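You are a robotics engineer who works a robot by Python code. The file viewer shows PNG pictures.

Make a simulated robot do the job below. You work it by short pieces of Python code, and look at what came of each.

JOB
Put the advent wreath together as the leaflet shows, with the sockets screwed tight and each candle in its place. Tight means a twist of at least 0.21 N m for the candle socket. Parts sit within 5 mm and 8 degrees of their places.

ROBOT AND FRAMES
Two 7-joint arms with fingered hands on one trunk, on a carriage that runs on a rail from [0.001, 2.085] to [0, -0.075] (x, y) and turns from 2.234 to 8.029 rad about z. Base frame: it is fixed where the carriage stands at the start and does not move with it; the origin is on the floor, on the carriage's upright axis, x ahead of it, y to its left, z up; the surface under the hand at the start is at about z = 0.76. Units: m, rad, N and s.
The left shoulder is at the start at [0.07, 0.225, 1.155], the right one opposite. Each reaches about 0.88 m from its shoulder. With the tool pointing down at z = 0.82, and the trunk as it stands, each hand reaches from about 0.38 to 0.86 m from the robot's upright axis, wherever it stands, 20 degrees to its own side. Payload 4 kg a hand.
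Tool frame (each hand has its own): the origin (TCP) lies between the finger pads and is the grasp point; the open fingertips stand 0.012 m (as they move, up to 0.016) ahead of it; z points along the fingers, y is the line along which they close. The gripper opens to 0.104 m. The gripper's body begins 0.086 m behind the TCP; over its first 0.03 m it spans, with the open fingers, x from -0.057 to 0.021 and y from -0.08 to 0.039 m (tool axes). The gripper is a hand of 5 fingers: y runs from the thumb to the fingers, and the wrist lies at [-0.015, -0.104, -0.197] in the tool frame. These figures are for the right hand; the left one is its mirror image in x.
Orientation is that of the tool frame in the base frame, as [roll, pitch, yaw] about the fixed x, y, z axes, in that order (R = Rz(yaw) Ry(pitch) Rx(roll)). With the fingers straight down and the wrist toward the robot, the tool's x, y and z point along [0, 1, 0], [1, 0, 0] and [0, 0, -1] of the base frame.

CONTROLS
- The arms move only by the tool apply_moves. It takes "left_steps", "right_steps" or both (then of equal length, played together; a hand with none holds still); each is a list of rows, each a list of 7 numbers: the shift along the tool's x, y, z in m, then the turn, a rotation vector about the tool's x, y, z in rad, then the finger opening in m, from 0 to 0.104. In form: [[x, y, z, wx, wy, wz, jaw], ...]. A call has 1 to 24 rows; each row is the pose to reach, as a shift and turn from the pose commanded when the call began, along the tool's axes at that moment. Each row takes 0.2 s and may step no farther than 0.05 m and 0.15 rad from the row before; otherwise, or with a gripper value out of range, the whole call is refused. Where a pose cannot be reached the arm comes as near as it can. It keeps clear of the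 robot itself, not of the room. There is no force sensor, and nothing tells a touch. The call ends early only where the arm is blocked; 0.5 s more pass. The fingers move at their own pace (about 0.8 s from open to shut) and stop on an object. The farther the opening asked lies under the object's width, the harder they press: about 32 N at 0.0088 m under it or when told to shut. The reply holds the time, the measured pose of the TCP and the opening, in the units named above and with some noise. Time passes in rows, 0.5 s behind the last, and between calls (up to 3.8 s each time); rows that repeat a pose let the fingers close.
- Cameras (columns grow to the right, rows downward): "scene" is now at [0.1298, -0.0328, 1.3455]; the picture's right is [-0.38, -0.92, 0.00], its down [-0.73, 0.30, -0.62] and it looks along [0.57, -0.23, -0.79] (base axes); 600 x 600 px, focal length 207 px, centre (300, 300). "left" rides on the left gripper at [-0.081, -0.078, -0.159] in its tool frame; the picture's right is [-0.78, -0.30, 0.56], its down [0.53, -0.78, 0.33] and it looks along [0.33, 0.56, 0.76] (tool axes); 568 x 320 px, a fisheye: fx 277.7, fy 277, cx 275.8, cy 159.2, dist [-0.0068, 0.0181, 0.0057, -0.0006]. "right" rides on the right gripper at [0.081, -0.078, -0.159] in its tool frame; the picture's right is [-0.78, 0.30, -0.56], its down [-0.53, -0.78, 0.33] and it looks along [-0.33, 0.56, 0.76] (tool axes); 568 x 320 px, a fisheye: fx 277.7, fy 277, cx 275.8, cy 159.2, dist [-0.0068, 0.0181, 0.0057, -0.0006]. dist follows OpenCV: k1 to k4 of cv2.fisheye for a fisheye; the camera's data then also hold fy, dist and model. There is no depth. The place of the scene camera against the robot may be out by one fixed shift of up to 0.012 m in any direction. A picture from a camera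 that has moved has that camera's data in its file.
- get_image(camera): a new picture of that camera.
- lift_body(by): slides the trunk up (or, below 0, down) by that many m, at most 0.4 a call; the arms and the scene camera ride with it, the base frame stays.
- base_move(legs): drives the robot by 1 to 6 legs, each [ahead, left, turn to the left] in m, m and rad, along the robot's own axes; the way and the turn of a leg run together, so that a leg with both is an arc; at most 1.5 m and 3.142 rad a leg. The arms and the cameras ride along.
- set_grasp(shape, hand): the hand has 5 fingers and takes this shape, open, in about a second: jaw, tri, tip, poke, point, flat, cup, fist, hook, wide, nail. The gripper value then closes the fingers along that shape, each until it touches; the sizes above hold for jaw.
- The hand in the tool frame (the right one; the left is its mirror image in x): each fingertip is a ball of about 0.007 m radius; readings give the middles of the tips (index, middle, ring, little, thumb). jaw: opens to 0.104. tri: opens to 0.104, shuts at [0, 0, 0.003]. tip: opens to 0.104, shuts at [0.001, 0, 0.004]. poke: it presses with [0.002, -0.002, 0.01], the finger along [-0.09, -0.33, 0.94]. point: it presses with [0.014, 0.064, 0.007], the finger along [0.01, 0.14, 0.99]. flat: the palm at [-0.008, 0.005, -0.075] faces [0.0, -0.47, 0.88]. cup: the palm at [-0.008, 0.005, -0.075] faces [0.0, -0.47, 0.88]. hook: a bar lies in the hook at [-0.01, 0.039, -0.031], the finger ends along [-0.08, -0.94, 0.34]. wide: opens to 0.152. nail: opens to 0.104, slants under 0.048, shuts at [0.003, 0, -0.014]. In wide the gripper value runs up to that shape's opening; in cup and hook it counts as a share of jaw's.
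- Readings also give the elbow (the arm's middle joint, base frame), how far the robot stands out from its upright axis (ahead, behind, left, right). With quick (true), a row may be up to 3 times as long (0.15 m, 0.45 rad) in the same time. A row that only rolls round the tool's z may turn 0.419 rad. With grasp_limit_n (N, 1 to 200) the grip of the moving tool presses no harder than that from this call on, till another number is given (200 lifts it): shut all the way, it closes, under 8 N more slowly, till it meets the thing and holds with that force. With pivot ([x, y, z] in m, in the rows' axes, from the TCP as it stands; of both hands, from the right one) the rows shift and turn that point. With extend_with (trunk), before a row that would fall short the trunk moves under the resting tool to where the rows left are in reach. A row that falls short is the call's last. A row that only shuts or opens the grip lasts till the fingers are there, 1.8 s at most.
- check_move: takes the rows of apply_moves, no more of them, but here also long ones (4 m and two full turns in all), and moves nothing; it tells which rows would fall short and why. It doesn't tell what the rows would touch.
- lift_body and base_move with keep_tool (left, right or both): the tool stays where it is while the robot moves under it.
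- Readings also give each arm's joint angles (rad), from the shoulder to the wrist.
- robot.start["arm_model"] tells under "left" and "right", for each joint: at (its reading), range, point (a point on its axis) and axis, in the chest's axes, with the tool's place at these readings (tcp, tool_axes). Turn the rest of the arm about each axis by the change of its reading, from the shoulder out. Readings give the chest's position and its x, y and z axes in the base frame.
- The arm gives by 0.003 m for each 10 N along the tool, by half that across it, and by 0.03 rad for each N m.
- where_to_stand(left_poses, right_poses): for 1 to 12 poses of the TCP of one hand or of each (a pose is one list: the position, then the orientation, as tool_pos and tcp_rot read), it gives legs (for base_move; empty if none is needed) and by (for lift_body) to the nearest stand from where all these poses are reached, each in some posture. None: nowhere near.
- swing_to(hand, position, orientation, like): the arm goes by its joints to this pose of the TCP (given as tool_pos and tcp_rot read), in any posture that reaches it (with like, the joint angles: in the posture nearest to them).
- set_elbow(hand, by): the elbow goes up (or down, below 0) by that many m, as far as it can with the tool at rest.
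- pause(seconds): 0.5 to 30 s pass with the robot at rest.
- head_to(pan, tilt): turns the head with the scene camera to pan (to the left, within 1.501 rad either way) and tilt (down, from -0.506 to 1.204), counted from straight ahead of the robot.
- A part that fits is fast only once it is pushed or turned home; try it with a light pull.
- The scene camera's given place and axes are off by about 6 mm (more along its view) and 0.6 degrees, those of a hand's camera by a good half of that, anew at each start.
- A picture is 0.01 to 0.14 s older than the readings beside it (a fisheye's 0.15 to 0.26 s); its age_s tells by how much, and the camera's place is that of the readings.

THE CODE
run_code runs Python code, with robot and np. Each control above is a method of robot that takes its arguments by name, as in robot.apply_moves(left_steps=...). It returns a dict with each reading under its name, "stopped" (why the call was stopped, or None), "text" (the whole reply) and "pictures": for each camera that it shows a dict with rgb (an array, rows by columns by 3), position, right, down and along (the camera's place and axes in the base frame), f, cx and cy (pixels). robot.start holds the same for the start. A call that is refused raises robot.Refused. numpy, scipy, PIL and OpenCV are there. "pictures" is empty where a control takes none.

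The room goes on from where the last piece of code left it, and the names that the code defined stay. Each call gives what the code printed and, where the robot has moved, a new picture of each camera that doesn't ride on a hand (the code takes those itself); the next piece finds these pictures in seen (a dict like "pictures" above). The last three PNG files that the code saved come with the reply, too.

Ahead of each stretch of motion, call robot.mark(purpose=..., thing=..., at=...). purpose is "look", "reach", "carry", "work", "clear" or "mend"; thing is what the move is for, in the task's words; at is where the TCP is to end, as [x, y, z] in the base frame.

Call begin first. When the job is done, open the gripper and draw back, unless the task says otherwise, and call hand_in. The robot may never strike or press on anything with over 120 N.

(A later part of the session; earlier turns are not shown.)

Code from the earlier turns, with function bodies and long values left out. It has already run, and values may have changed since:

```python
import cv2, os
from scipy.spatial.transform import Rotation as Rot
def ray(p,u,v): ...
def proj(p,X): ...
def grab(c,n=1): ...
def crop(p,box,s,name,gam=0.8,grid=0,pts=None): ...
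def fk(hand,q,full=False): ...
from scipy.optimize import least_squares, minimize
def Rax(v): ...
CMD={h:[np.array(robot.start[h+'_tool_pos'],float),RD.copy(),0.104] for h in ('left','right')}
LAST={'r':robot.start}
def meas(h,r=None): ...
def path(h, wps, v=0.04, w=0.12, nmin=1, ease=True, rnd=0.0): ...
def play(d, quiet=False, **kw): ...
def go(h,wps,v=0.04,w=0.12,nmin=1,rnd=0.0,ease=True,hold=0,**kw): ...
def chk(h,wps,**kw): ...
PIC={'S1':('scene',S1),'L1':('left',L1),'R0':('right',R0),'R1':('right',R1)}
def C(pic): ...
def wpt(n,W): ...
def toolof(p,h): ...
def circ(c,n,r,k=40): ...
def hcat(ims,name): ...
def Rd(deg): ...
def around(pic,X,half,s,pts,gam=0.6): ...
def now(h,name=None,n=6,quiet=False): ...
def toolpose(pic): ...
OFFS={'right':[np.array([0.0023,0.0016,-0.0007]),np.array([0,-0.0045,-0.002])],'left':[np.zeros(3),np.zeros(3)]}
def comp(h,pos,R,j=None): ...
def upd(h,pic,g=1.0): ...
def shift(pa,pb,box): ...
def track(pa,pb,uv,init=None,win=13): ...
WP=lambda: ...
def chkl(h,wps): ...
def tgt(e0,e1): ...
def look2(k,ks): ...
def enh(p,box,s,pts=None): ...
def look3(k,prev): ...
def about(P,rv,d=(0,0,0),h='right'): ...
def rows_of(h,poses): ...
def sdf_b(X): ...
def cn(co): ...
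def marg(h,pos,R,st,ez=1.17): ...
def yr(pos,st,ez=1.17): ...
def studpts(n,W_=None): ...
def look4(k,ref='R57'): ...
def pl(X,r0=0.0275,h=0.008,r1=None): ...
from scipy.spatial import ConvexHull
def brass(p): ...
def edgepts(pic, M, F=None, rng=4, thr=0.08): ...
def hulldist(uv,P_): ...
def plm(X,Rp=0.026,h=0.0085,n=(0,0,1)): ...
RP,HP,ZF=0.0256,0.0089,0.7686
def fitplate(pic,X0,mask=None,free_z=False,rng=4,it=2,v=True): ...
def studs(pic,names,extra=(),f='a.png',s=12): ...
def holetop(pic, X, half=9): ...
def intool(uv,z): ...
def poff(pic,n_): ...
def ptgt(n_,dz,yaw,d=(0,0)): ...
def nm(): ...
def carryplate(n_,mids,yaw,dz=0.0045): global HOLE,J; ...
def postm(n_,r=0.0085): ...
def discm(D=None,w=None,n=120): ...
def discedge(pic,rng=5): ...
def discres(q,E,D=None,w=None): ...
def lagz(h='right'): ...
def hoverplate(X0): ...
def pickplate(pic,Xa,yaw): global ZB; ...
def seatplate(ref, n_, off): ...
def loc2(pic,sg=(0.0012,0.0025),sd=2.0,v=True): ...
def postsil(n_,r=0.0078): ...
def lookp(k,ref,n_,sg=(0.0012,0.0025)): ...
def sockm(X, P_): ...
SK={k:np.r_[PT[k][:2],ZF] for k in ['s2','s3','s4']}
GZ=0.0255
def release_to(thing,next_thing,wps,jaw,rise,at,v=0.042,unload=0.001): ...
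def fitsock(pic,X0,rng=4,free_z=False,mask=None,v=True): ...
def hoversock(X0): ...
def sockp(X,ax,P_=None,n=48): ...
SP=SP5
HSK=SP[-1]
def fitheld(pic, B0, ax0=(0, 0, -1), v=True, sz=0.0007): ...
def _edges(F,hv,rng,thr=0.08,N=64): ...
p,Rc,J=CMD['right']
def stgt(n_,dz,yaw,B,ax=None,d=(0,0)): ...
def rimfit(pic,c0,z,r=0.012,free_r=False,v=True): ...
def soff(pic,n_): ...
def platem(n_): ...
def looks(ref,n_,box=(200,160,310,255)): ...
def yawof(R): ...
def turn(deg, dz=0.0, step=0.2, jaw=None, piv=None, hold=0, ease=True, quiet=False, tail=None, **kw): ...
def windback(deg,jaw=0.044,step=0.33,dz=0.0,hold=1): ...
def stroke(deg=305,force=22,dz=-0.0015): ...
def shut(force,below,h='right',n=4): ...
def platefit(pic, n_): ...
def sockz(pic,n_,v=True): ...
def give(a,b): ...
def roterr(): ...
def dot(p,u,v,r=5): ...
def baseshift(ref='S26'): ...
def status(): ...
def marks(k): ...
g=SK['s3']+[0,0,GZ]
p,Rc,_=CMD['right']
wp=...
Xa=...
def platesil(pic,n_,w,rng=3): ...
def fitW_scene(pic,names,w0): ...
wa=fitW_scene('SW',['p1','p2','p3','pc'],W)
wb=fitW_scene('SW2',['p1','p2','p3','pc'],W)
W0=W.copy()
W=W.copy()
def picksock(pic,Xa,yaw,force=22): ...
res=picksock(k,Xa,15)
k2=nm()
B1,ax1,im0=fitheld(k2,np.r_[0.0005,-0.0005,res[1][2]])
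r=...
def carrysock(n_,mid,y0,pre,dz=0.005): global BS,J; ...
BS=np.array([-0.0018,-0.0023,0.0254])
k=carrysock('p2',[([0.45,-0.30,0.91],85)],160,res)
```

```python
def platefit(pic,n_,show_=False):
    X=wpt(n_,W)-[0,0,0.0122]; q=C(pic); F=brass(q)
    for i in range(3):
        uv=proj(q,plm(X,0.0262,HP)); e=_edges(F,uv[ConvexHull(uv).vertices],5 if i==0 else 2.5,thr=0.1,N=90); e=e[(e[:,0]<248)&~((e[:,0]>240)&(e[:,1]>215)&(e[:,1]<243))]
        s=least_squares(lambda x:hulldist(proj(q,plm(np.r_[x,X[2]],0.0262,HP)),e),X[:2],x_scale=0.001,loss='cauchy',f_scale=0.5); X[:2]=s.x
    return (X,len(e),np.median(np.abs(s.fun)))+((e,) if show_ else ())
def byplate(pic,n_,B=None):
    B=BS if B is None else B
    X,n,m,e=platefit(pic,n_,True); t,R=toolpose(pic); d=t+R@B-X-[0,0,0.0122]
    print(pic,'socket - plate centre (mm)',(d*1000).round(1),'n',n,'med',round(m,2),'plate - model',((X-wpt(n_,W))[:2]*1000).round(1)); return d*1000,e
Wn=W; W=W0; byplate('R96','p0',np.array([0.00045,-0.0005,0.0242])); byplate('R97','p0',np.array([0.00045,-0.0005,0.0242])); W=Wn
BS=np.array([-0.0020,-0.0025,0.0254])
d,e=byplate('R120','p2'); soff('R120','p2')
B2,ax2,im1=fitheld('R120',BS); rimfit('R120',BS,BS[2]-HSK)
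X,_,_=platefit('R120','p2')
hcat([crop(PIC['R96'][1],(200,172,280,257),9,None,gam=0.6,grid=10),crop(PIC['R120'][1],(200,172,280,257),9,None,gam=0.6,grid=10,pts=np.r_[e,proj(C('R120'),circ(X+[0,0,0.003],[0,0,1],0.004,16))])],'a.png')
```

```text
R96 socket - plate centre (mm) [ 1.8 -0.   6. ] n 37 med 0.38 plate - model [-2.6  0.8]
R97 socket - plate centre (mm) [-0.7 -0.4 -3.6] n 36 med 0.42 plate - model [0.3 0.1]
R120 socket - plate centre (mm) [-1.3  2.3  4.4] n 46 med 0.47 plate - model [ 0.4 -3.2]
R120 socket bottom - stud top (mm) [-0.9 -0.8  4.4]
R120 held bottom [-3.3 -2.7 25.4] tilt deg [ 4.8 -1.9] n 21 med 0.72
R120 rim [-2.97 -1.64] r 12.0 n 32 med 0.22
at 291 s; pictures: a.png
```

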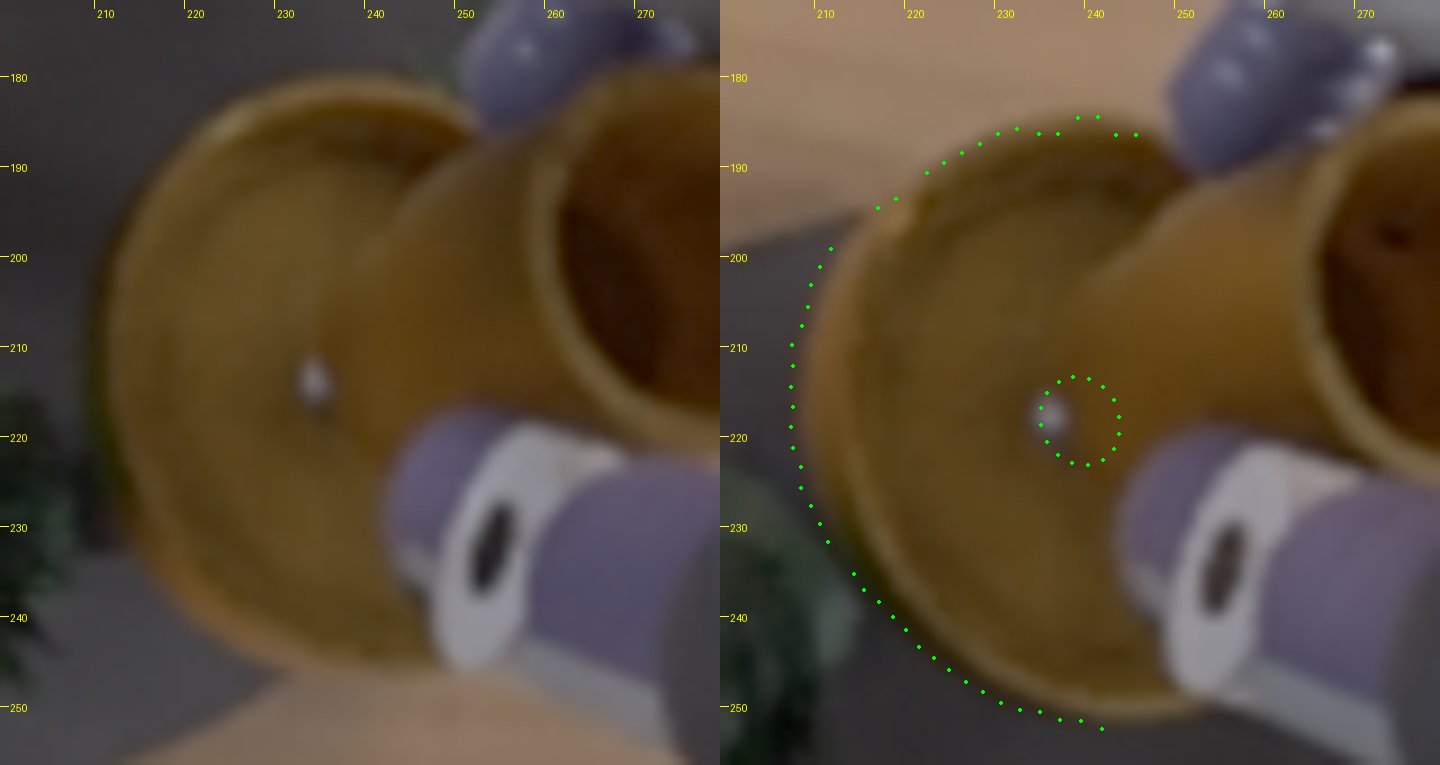

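```python
def setsock(ref,n_,d,h0):
    p,Rc,_=CMD['right']; l0=lagz(); d=np.array([d[0],d[1],0.])/1000; h0=h0/1000
    play({'right':[(p+d+[0,0,-max(h0-0.002,0.001)],Rc,J),(p+d+[0,0,-h0-0.0008],Rc,J),(p+d+[0,0,-h0-0.0036],Rc,J)]})
    k=nm(); now('right',k,n=4,quiet=True); l1=lagz(); print('lag',round((l1-l0)*1000,1)); rimfit(k,BS,BS[2]-HSK)
    if l1-l0>0.0022:
        hcat([crop(PIC[x][1],(200,160,310,255),7,None,gam=0.6,grid=10) for x in (ref,k)],'a.png'); print('BLOCKED?'); return None
    robot.mark(purpose='work',thing='candle socket',at=list(map(float,wpt(n_,W)+[0,0,0.015])))
    play({'right':[(p+d+[0,0,-h0-0.0058],Rc,J),(p+d+[0,0,-h0-0.0078],Rc,J)]})
    k=nm(); now('right',k,n=6); print('lag',round((lagz()-l0)*1000,1)); rimfit(k,BS,BS[2]-HSK); byplate(k,n_)
    hcat([crop(PIC[x][1],(200,160,310,255),7,None,gam=0.6,grid=10) for x in (ref,k)],'a.png'); return k
k=setsock('R120','p2',(1.3,-1.9),4.4)
```

```text
right t 292.0 pos [ 0.4175 -0.5712  0.8614] err mm [-0.3 -0.  -0.7] rot err [-0.001  0.003 -0.   ] gap 0.0181 q [1.454, 1.801, -1.792, 1.456, 1.862, -1.85, -2.782] stopped None
lag -0.2
R121 rim [-2.35 -2.03] r 12.0 n 32 med 0.25
right t 292.6 pos [ 0.4153 -0.5711  0.8593] err mm [-2.5  0.1  1.4] rot err [-0.002  0.001 -0.   ] gap 0.018 q [1.452, 1.799, -1.794, 1.452, 1.864, -1.845, -2.784] stopped None
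right R122 tool [ 0.4161 -0.5706  0.8596] err mm [-1.7  0.6  1.7] rot [-0.0015  0.0001  0.0001]
lag 1.9
R122 rim [-2.13 -2.45] r 12.0 n 29 med 0.19
R122 socket - plate centre (mm) [ 0.6  0.5 -5.5] n 41 med 0.43 plate - model [-0.8 -2.4]
at 293 s; pictures: scene, a.png
```

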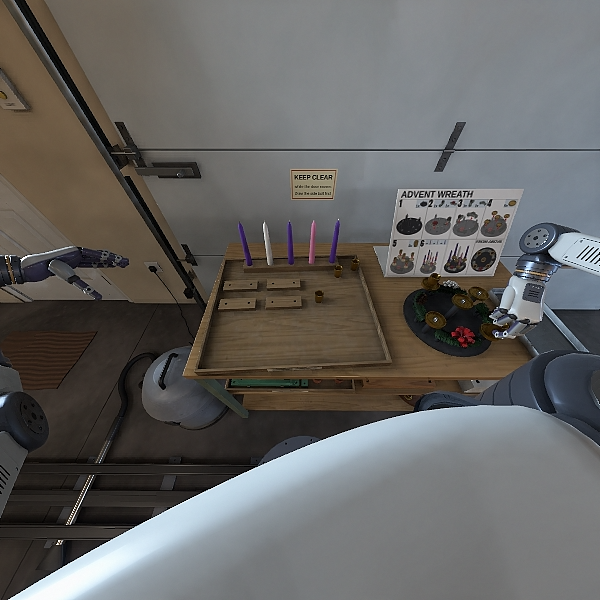

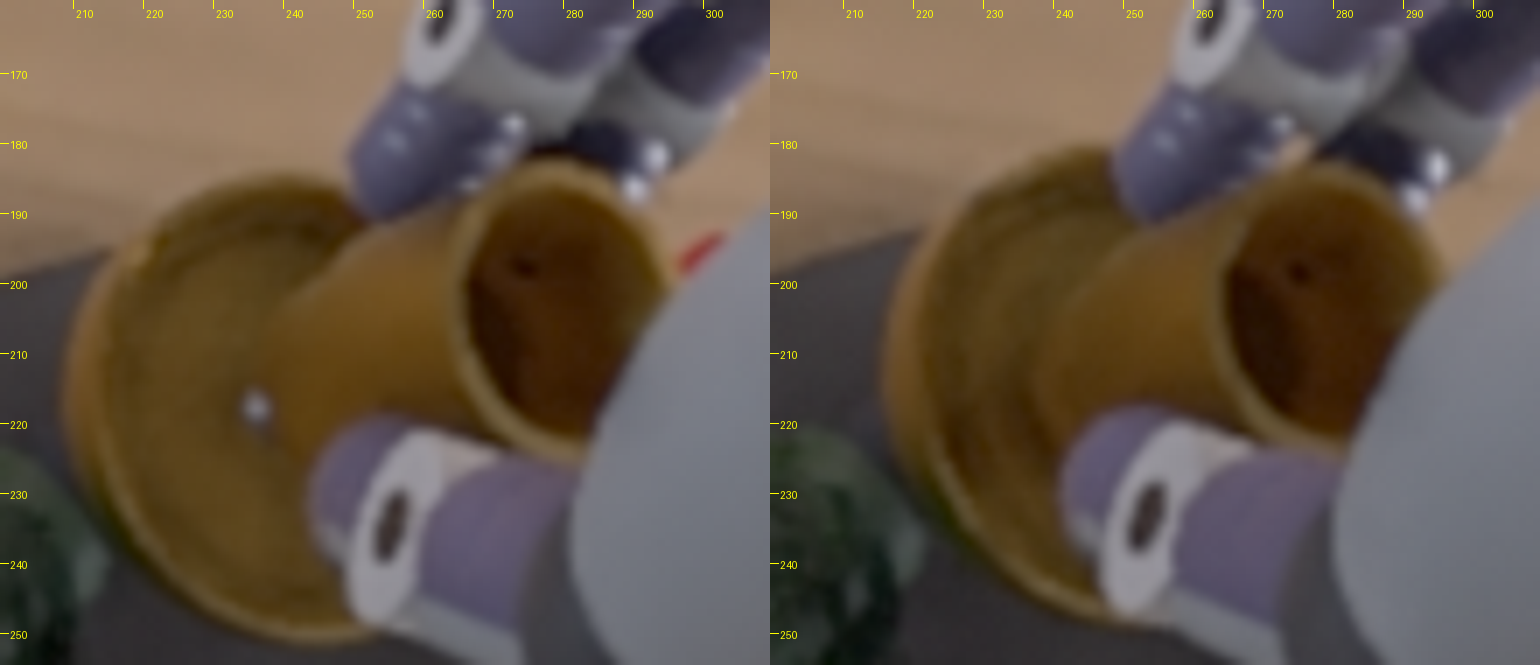

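```python
PIV=np.array([0.0003,-0.001,0.0])
def sweep(A,y0,y1,z0,z1,piv0,piv1,jaw,step,hold=0,pre=(),post=(),**kw):
    a=np.radians(y1-y0); n=int(np.ceil(abs(a)/step))+1; w=np.ones(n); w[0]=w[-1]=0.5; fr=np.cumsum(w)/w.sum(); ps=list(pre)
    for f in fr:
        R=Rd(y0+(y1-y0)*f); pv=np.array(piv0)+(np.array(piv1)-np.array(piv0))*f
        ps.append((np.r_[A[:2],z0+(z1-z0)*f]-R@(pv*[1,1,0]),R,jaw))
    return play({'right':ps+[ps[-1]]*hold+list(post)},quiet=True,**kw)
def st2(tag=''):
    k=nm(); now('right',k,n=4,quiet=True); m=marks(k); p,R=meas('right'); e=CMD['right'][1].T@(p-CMD['right'][0])*1000; tp=LAST['r']['right_fingertips']
    print(tag,k,'t',LAST['r']['time_s'],'yaw',round(yawof(CMD['right'][1])),'z',round(p[2],4),'err tool',e.round(1),'rot',roterr(),'thumb u',m[4].round(1),'idx u',m[0].round(1),'tips x',[round(tp[i][0]*1000,1) for i in (0,1,4)],'gap',LAST['r']['right_finger_gap'],LAST['r']['stopped']); return k,m
def regrip(A,y1,y0,z,piv0,force=22):
    p,Rc,_=CMD['right']
    sweep(A,y1,y0,z,z,piv0,PIV,0.042,0.34,pre=[(np.r_[p[:2],z],Rc,0.042)])
    k=nm(); now('right',k,n=4,quiet=True); c_,_=rimfit(k,PIV,zrim(),v=True)
    p,Rc,_=CMD['right']; play({'right':[(p,Rc,0.0)]*2},grasp_limit_n=force,quiet=True); return k
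def zrim(): return BS[2]-HSK
p,Rc,_=CMD['right']; A=p+Rc@(BS*[1,1,0])+[-0.0012,0.0003,0]; z=p[2]; Y0,Y1=160,-138
sweep(A,Y0,Y1,z,z-0.0008,BS,BS,0.0,0.23); k,m=st2('s1'); z=z-0.0008+0.0012
ka=regrip(A,Y1,Y0,z,BS); k,m=st2('g2')
sweep(A,Y0,Y1,z,z-0.00125,PIV,PIV,0.0,0.23); k,m=st2('s2'); z-=0.00125
baseshift('SW2')
hcat([crop(PIC[x][1],(200,160,310,255),5,None,gam=0.6,grid=10) for x in ('R122',ka,k)],'a.png')
```

```text
s1 R123 t 298.5 yaw -138 z 0.8596 err tool [ 0.9 -1.4 -2.5] rot [ 0.6  8.  -0.8] thumb u 255.3 idx u 262.8 tips x [8.5, -9.3, -1.1] gap 0.0179 None
R124 rim [-0.59 -1.44] r 12.0 n 30 med 0.31
g2 R125 t 304.7 yaw 160 z 0.8575 err tool [-0.5  1.2  0.8] rot [3.6 4.  1.1] thumb u 253.2 idx u 264.4 tips x [9.1, -8.4, -1.5] gap 0.0209 None
s2 R126 t 310.2 yaw -138 z 0.8565 err tool [-0.  -0.1  0.5] rot [-3.6 -2.   1.2] thumb u 253.8 idx u 263.8 tips x [9.1, -8.8, -0.2] gap 0.0175 None
base shift px {'p1': [0.89, -0.81, 0.65], 'p2': [5.76, -3.1, 0.12], 'bow': [0.9, -0.46, 0.73], 'coneR': None, 'coneL': [0.55, -5.87, 0.4], 'edgeL': [0.63, -1.03, 0.53]} fixed [array([-0.03, -0.68,  0.71]), array([ 0.43, -0.33,  0.78])]
at 310 s; pictures: scene, a.png
```

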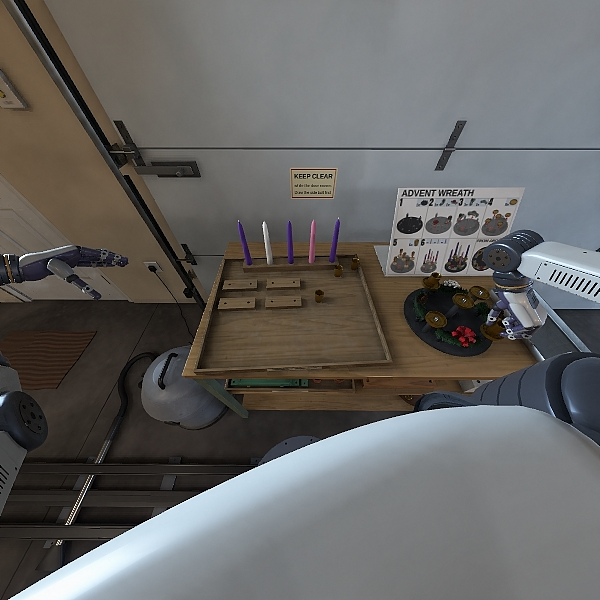

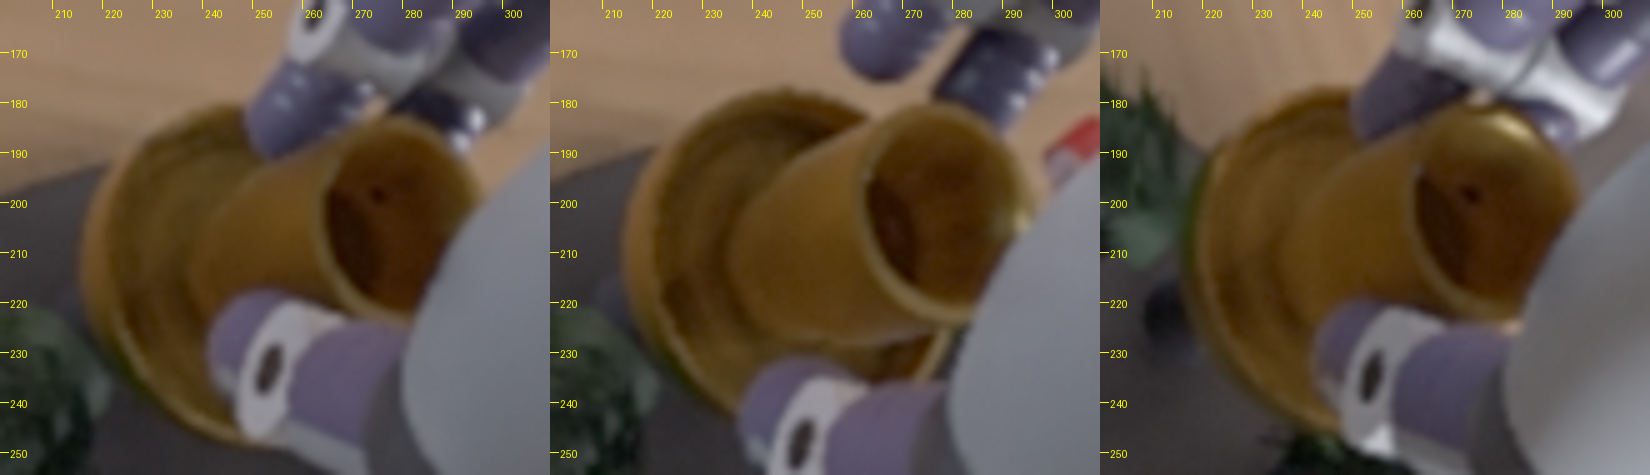

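```python
def toseat(A,y,z,first=0,stepdeg=24,ymin=-138,thr=258.0):
    if first:
        sweep(A,y,y-first,z,z-first/360*0.0015,PIV,PIV,0.0,0.23); z-=first/360*0.0015; y-=first; k,m=st2('p')
        if m[4]>thr: return y,z,True,k
    while y-stepdeg>=ymin:
        ps=[(np.r_[A[:2],z]-Rd(y-stepdeg*f)@PIV,Rd(y-stepdeg*f),0.0) for f in (0.5,1)]
        play({'right':ps},quiet=True); y-=stepdeg; z-=stepdeg/360*0.0015; k,m=st2('q')
        if m[4]>thr: return y,z,True,k
    return y,z,False,k
ka=regrip(A,Y1,Y0,z,PIV); k,m=st2('g3')
sweep(A,Y0,Y1,z,z-0.00125,PIV,PIV,0.0,0.23); k,m=st2('s3'); z-=0.00125
if m[4]<258:
    ka=regrip(A,Y1,Y0,z,PIV); k,m=st2('g4')
    y,z,hit_,k=toseat(A,Y0,z,first=110,ymin=Y1); print(y,hit_)
baseshift('SW2')
hcat([crop(PIC[x][1],(200,130,330,265),5,None,gam=0.6,grid=10) for x in (ka,k)],'a.png')
```

```text
R127 rim [-1.05 -1.46] r 12.0 n 24 med 0.09
g3 R128 t 316.8 yaw 160 z 0.8563 err tool [ 0.  -0.1  0.7] rot [-0.6  0.  -1.9] thumb u 253.3 idx u 264.3 tips x [8.5, -10.0, -0.6] gap 0.0207 None
s3 R129 t 322.2 yaw -138 z 0.856 err tool [-0.4 -1.  -0.2] rot [-4.6  1.   0.2] thumb u 254.3 idx u 261.9 tips x [10.5, -8.2, -0.6] gap 0.0168 None
R130 rim [-0.66 -1.34] r 12.0 n 25 med 0.19
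g4 R131 t 329.3 yaw 160 z 0.8564 err tool [ 0.6  0.2 -0.6] rot [ 1.6 -5.   0.1] thumb u 253.9 idx u 264.4 tips x [8.8, -7.5, -0.3] gap 0.0186 None
p R132 t 331.6 yaw 50 z 0.8554 err tool [ 1.5  0.4 -0.1] rot [ 0.6  6.  -0.5] thumb u 253.7 idx u 264.4 tips x [8.8, -7.5, 1.0] gap 0.0186 None
q R133 t 332.4 yaw 26 z 0.8553 err tool [1.8 0.2 0. ] rot [0.6 3.  6.6] thumb u 253.7 idx u 261.8 tips x [8.8, -7.5, 1.0] gap 0.0186 None
q R134 t 333.2 yaw 2 z 0.8548 err tool [ 1.8 -1.3  0.4] rot [ 0.6 11.   5.7] thumb u 253.3 idx u 259.3 tips x [8.8, -8.1, 1.0] gap 0.0184 None
q R135 t 334.0 yaw -22 z 0.8547 err tool [ 1.5 -1.4  0.4] rot [4.6 2.  4.8] thumb u 253.3 idx u 264.3 tips x [8.8, -8.1, 1.0] gap 0.0184 None
q R136 t 334.7 yaw -46 z 0.8551 err tool [ 2.1 -2.4 -0.1] rot [-0.6  4.  -2.1] thumb u 253.3 idx u 264.2 tips x [8.8, -8.1, 1.0] gap 0.0187 None
q R137 t 335.6 yaw -70 z 0.8551 err tool [ 1.8 -2.7 -0.2] rot [ 0.6 -0.  -0.9] thumb u 256.4 idx u 262.7 tips x [10.5, -8.1, -3.2] gap 0.0175 None
q R138 t 336.5 yaw -94 z 0.8548 err tool [ 3.4 -1.5  0. ] rot [ 2.6  6.  -4.8] thumb u 259.5 idx u 261.9 tips x [10.2, -8.3, -5.7] gap 0.0168 None
-94 True
base shift px {'p1': [-0.08, 0.46, 0.49], 'p2': [3.4, -4.94, 0.17], 'bow': [-0.18, 0.79, 0.78], 'coneR': [7.3, 1.04, 0.26], 'coneL': [-2.39, -4.08, 0.38], 'edgeL': [0.01, 0.41, 0.61]} fixed [array([-0.06,  0.5 ,  0.66]), array([-0.04,  0.56,  0.77])]
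at 336 s; pictures: scene, a.png
```

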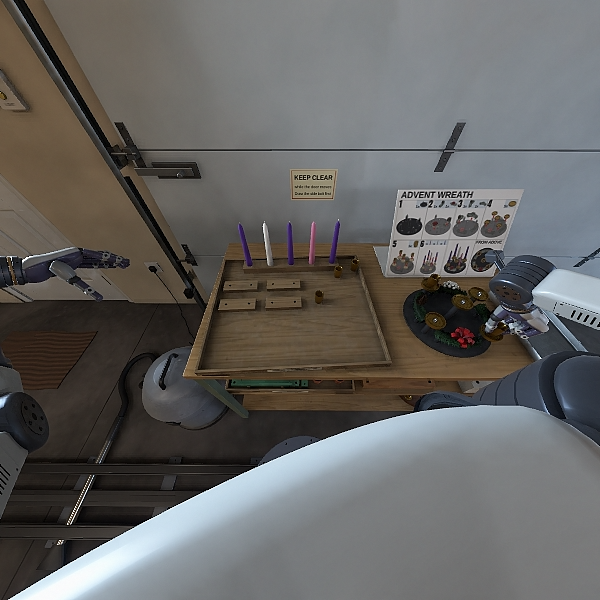

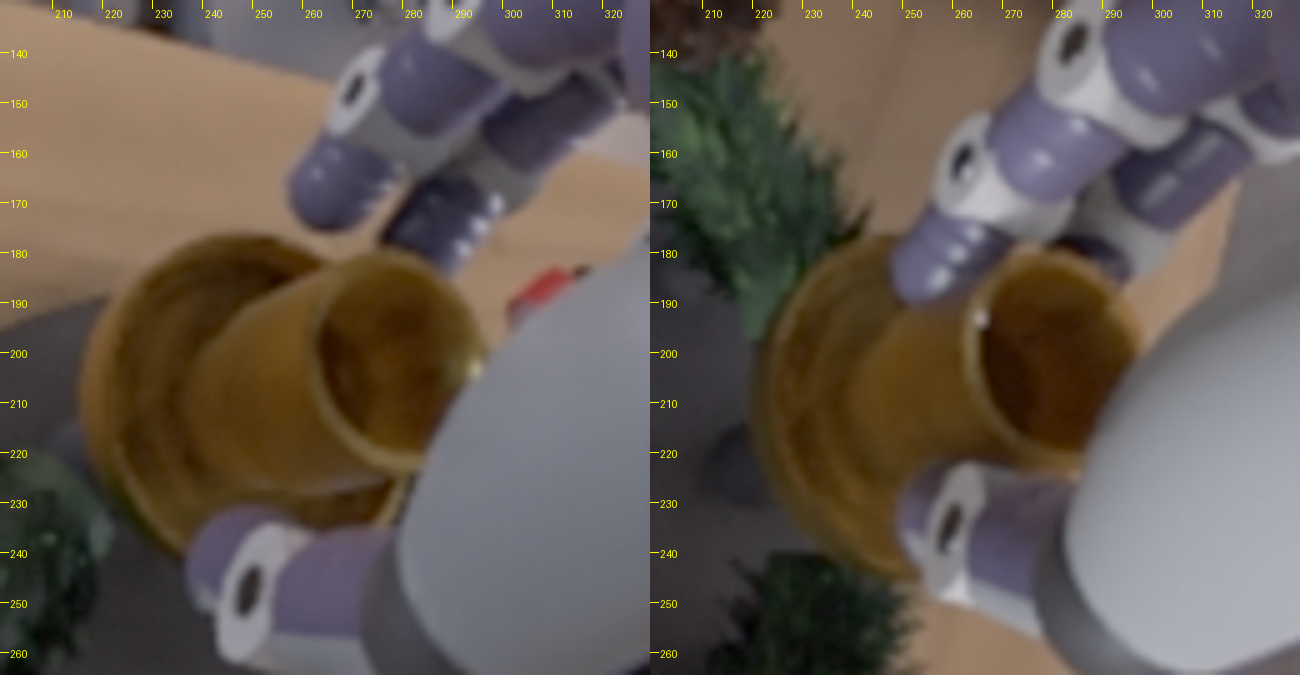

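```python
def nudge(A,y,z,deg,tag='n',**kw):
    ps=[(np.r_[A[:2],z]-Rd(y-deg*f)@PIV,Rd(y-deg*f),0.0) for f in (0.5,1)]
    play({'right':ps},quiet=True,**kw); k,m=st2(tag); return y-deg,k,m
y,k0,m=nudge(A,y,z,18)
ka=regrip(A,y,y+50,z,PIV,force=32); y+=50
if LAST['r']['right_finger_gap']>0.021: shut(32,0.021,n=1)
k1,m=st2('fresh')
y,k2,m=nudge(A,y,z,20,'t1')
baseshift('SW2')
hcat([crop(PIC[x][1],(200,130,330,265),4,None,gam=0.6,grid=10) for x in (k0,k1,k2)],'a.png')
```

```text
n R139 t 337.4 yaw -112 z 0.8544 err tool [ 2.6 -2.9  0.3] rot [ -1.5  10.  -15. ] thumb u 261.3 idx u 262.2 tips x [10.2, -8.3, -6.8] gap 0.0161 None
R140 rim [ 0.89 -1.95] r 12.0 n 34 med 0.33
fresh R141 t 341.3 yaw -62 z 0.8552 err tool [ 0.7 -0.5 -0.5] rot [-0.6 -1.  -3.3] thumb u 253.1 idx u 264.7 tips x [7.9, -9.5, -1.0] gap 0.0187 None
t1 R142 t 342.2 yaw -82 z 0.8553 err tool [ 0.9  0.7 -0.6] rot [-1.6  0.  -5.4] thumb u 260.9 idx u 263.2 tips x [10.5, -5.8, -6.1] gap 0.0133 None
base shift px {'p1': [-0.03, 0.06, 0.83], 'p2': None, 'bow': [-0.02, 0.14, 0.84], 'coneR': None, 'coneL': [0.1, 0.09, 0.45], 'edgeL': [-0.02, 0.04, 0.69]} fixed [array([0.01, 0.08, 0.88]), array([0.  , 0.09, 0.93])]
at 342 s; pictures: scene, a.png
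```

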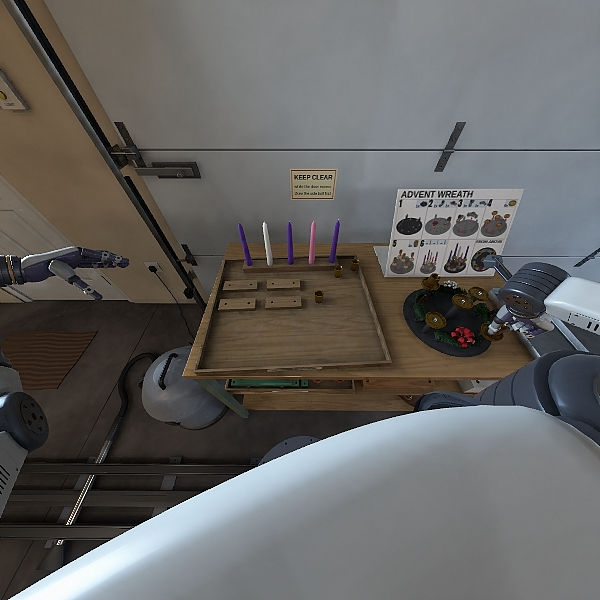

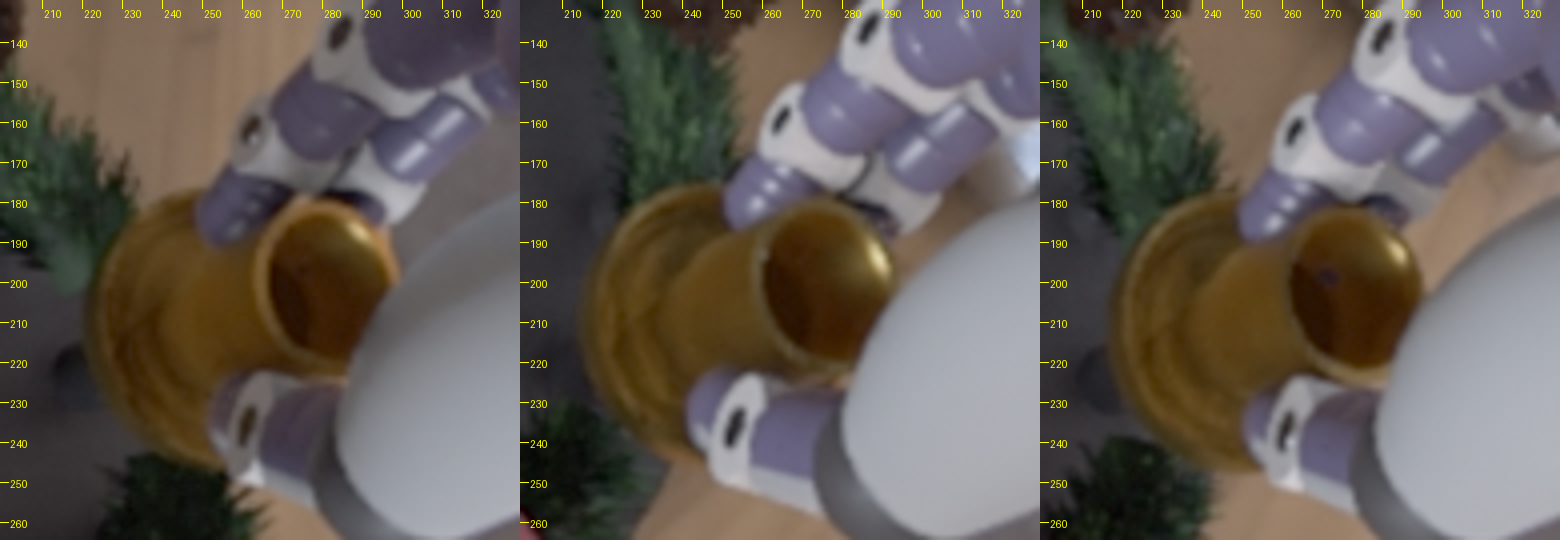

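```python
def relpose(a,b,v=True):
    # camera motion between two hand pictures from static background features (depth: table plane or far)
    pa,pb=PIC[a][1],PIC[b][1]; q=C(a); G=np.asarray(pa['rgb'],np.float32).mean(2); m=np.zeros(G.shape,np.uint8); m[6:314,6:562]=1
    cv2.fillPoly(m,[np.array([(205,165),(250,135),(280,110),(335,92),(385,95),(568,190),(568,320),(235,320),(205,250)])],0)
    G2=np.clip(G/(cv2.GaussianBlur(G,(0,0),4)+4)*110,0,255).astype(np.uint8)
    uv=cv2.goodFeaturesToTrack(G2,300,0.03,6,mask=m,blockSize=5)[:,0]; o,ok,er=track(pa,pb,uv,uv,15); uv=uv[ok];o=o[ok]
    X=[]
    for x in uv:
        d=ray(q,*x); s=(0.79-q['position'][2])/d[2] if d[2]<-0.05 else 9; P_=q['position']+s*d
        if not(0.3<P_[0]<0.9 and -0.95<P_[1]<0.28): P_=q['position']+d*min(2.0,(-q['position'][2]/d[2]) if d[2]<-0.05 else 2.0)
        X.append(P_)
    X=np.array(X); t,R=toolpose(a)
    def f(x):
        Q=R@Rax(x[3:])@R.T; q2=dict(q); q2['position']=t+Q@(q['position']-t)+R@x[:3]
        for k_ in ['right','down','along']: q2[k_]=Q@q[k_]
        return (proj(q2,X)-o).ravel()
    s=least_squares(f,np.zeros(6),x_scale=0.001,loss='cauchy',f_scale=0.3); sd=np.sqrt(np.diag(np.linalg.inv(s.jac.T@s.jac)))*np.median(np.abs(s.fun))*1.5
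    if v: print(a,'->',b,'n',len(X),'tool shift mm',(s.x[:3]*1000).round(2),'rot mrad',(s.x[3:]*1000).round(1),'sd',(sd*1000).round(1))
    return s.x
def springback(jaw=0.042):
    ka=nm(); now('right',ka,n=8,quiet=True); r0=LAST['r']; p0_,R0_=meas('right')
    p,Rc,_=CMD['right']; play({'right':[(p,Rc,jaw)]},quiet=True); kb=nm(); now('right',kb,n=8,quiet=True); p1_,R1_=meas('right')
    print('readings: shift',(Rc.T@(p1_-p0_)*1000).round(1),'rot',(Rc.T@Rot.from_matrix(R1_@R0_.T).as_rotvec()*1000).round(1),'dq',((np.array(LAST['r']['right_joint angles'])-r0['right_joint angles'])*1000).round(0))
    return relpose(ka,kb),ka,kb
y,k3,m=nudge(A,y,z,10,'t2')
x,ka,kb=springback()
hcat([crop(PIC[x_][1],(200,130,330,265),5,None,gam=0.6,grid=10) for x_ in (ka,kb)],'a.png')
```

```text
t2 R143 t 343.1 yaw -92 z 0.8545 err tool [-8.3  0.2  0.2] rot [ 0.6 -8.  -3.9] thumb u 261.4 idx u 271.0 tips x [11.6, -10.0, -1.8] gap 0.0115 None
readings: shift [8.2 0.7 0.5] rot [-1.2  9.  -0. ] dq [ 3. -7.  4. -5. -1.  1.  5.]
R144 -> R145 n 259 tool shift mm [ 1.15 -0.08 -0.63] rot mrad [ 1.9  5.4 18. ] sd [0.  0.  0.1 0.2 0.2 0.1]
at 345 s; pictures: scene, a.png
```

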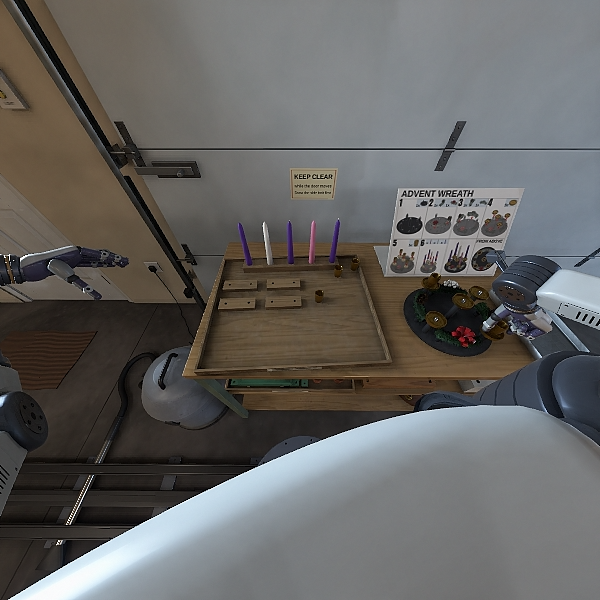

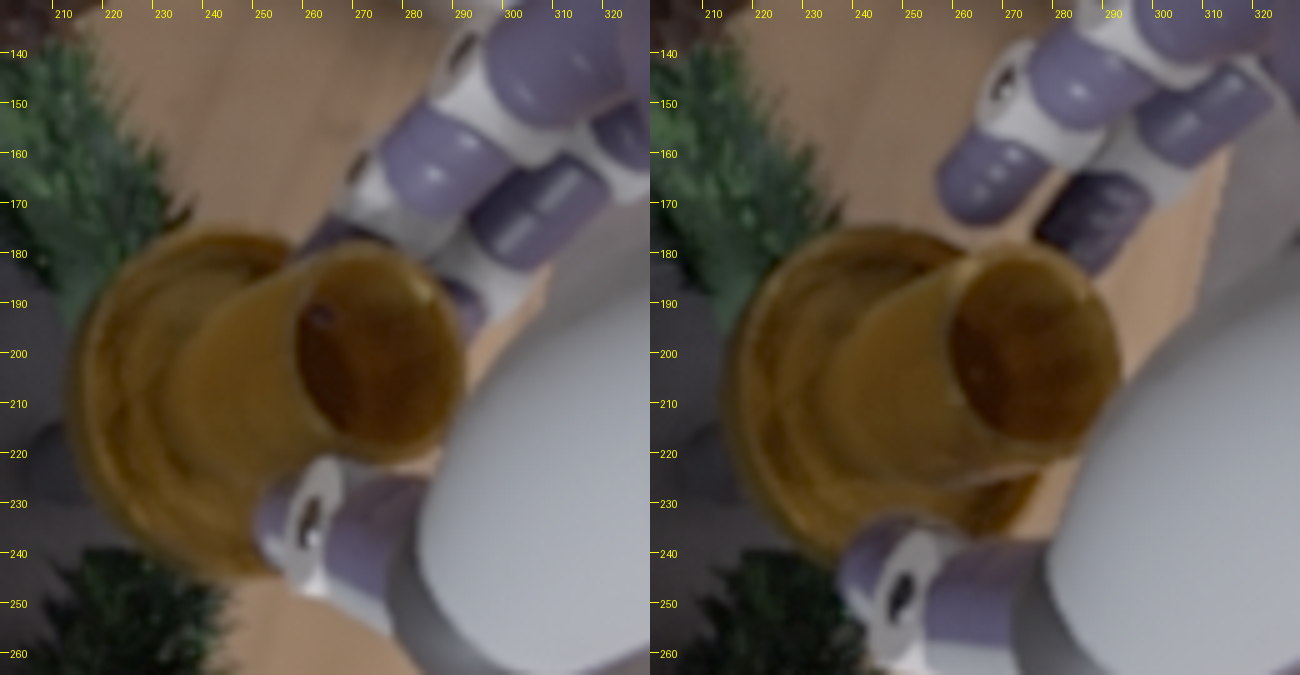

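```python
def rawpose(k): return toolof(PIC[k][1],'right')
for a,b in [('R143','R145'),('R144','R145'),('R141','R142')]:
    (ta,Ra),(tb,Rb)=rawpose(a),rawpose(b); ca,cb=PIC[a][1]['cmd'],PIC[b][1]['cmd']
    print(a,b,'err a',(ca[1].T@(ta-ca[0])*1000).round(1),(ca[1].T@Rot.from_matrix(Ra@ca[1].T).as_rotvec()*1000).round(1),'err b',(cb[1].T@(tb-cb[0])*1000).round(1),(cb[1].T@Rot.from_matrix(Rb@cb[1].T).as_rotvec()*1000).round(1))
relpose('R143','R144'); relpose('R143','R145')
r=robot.get_image(camera='right'); print({k_:v for k_,v in r.items() if k_ not in('pictures','text') and 'left' not in k_}); print(r['text'][:600])
print('first socket, same command, free vs tight:'); relpose('R111','R107')
hcat([crop(PIC[x_][1],(0,0,568,320),1,None,gam=0.6) for x_ in ('R143','R144','R145')],'a.png')
print([shift(PIC['R144'][1],PIC['R145'][1],b) for b in [(400,200,500,300),(345,105,400,170)]])
```

```text
R143 R145 err a [-8.7 -0.1  0.1] [ 0.9 -7.8 -3.3] err b [-1.2  0.2  1. ] [-0.5  0.2 -3.1]
R144 R145 err a [-8.7 -0.1  0.1] [ 0.9 -7.8 -3.3] err b [-1.2  0.2  1. ] [-0.5  0.2 -3.1]
R141 R142 err a [-0.5 -0.3 -0.4] [-0.1 -1.2 -3.1] err b [ 0.1  0.1 -0.3] [-0.   0.2 -5.4]
R143 -> R144 n 300 tool shift mm [-0.    0.    0.01] rot mrad [-0.  0. -0.] sd [0. 0. 0. 0. 0. 0.]
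R143 -> R145 n 260 tool shift mm [ 1.16 -0.07 -0.65] rot mrad [ 2.   5.4 18. ] sd [0.  0.  0.1 0.2 0.2 0.1]
{'stopped': None, 'taken': ''}
taken
first socket, same command, free vs tight:
R111 -> R107 n 131 tool shift mm [ 3.6  -1.21 -2.18] rot mrad [  9.2   3.8 -44.4] sd [0.1 0.1 0.2 0.7 0.8 0.2]
[array([-0.03,  0.03,  1.  ]), array([-0.15,  0.15,  0.99])]
at 345 s; pictures: a.png
```

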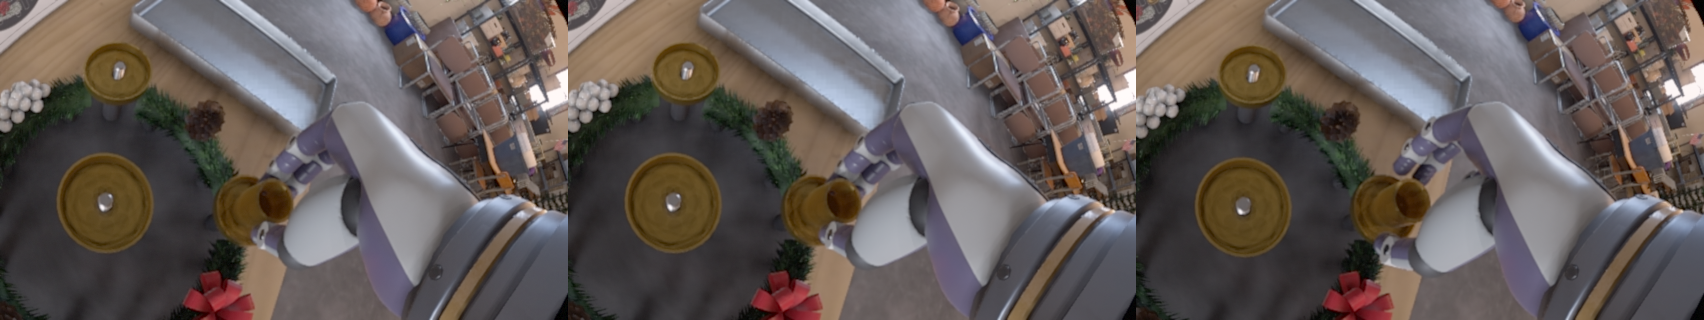

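```python
r=LAST['r']; q=np.array(r['right_joint angles']); print(q)
def jac(q):
    t0,R0_=fk('right',q)[:2]; Jm=[]
    for i in range(7):
        d=np.zeros(7); d[i]=1e-5; t1,R1_=fk('right',q+d)[:2]; Jm.append(np.r_[R0_.T@(t1-t0),R0_.T@Rot.from_matrix(R1_@R0_.T).as_rotvec()]/1e-5)
    return np.array(Jm).T
Jm=jac(q); print(Jm.round(3)); print(Jm@np.array([3,-7,4,-5,-1,1,5.]))
baseshift('SW2')
```

```text
[ 1.518  2.063 -1.895  2.126  0.833 -1.587  2.157]
[[ 0.277 -0.312  0.309 -0.018 -0.122  0.184  0.035]
 [-0.12   0.294  0.018 -0.38  -0.159 -0.117  0.012]
 [-0.131 -0.021 -0.306 -0.01   0.094  0.048 -0.009]
 [ 0.397 -0.048 -0.083  0.362  0.833  0.553 -0.   ]
 [ 0.918  0.021  0.996  0.007 -0.451  0.665  0.602]
 [ 0.     0.999 -0.024 -0.932  0.32  -0.501  0.799]]
[ 4.8224 -0.3419 -1.5098 -0.9017 10.6836  0.7439]
base shift px {'p1': [0.28, 0.03, 0.58], 'p2': None, 'bow': [0.79, -0.14, 0.74], 'coneR': [6.47, 3.6, 0.25], 'coneL': [0.91, -5.81, 0.39], 'edgeL': [0.17, -0.19, 0.56]} fixed [array([-0.11, -0.19,  0.79]), array([ 0.09, -0.19,  0.89])]
at 345 s; pictures: none, as the robot has not moved
```

```python
import inspect
print(W, PIV, GZ, SK, BS, A, y, z, CMD['right'])
PIC['Sx']=('scene',grab('scene',16))
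crop(PIC['Sx'][1],(150,180,560,460),3,'a.png',gam=0.8)
k=nm(); now('right',k,n=8); crop(PIC[k][1],(0,0,568,320),2,'b.png',gam=0.7)
k=nm(); now('left',k,n=8); crop(PIC[k][1],(0,0,568,320),2,'c.png',gam=0.7)
```

```text
[ 0.5082 -0.5184  2.863   0.1021  0.3843  0.7801  0.1017  0.8397  0.8607] [ 0.0003 -0.001   0.    ] 0.0255 {'s2': array([ 0.5787, -0.1056,  0.7686]), 's3': array([ 0.4878, -0.0964,  0.7686]), 's4': array([ 0.4856, -0.1539,  0.7686]), 's0': array([ 0.7399, -0.2513,  0.7686]), 's1': array([ 0.7017, -0.1831,  0.7686])} [-0.002  -0.0025  0.0254] [ 0.4197 -0.5699  0.8579] -92 0.8547330823131141 [array([ 0.4193, -0.5708,  0.8547]), array([[ 0.9994, -0.0349,  0.    ],
       [-0.0349, -0.9994,  0.    ],
       [ 0.    ,  0.    , -1.    ]]), 0.042]
right R146 tool [ 0.4181 -0.571   0.8537] err mm [-1.2 -0.2 -1. ] rot [-0.0005 -0.0002  0.0031]
left R147 tool [0.5021 0.4388 0.9587] err mm [ 1.2  0.2 -1.3] rot [-0.0001 -0.0023  0.0001]
at 345 s; pictures: a.png, b.png, c.png
```

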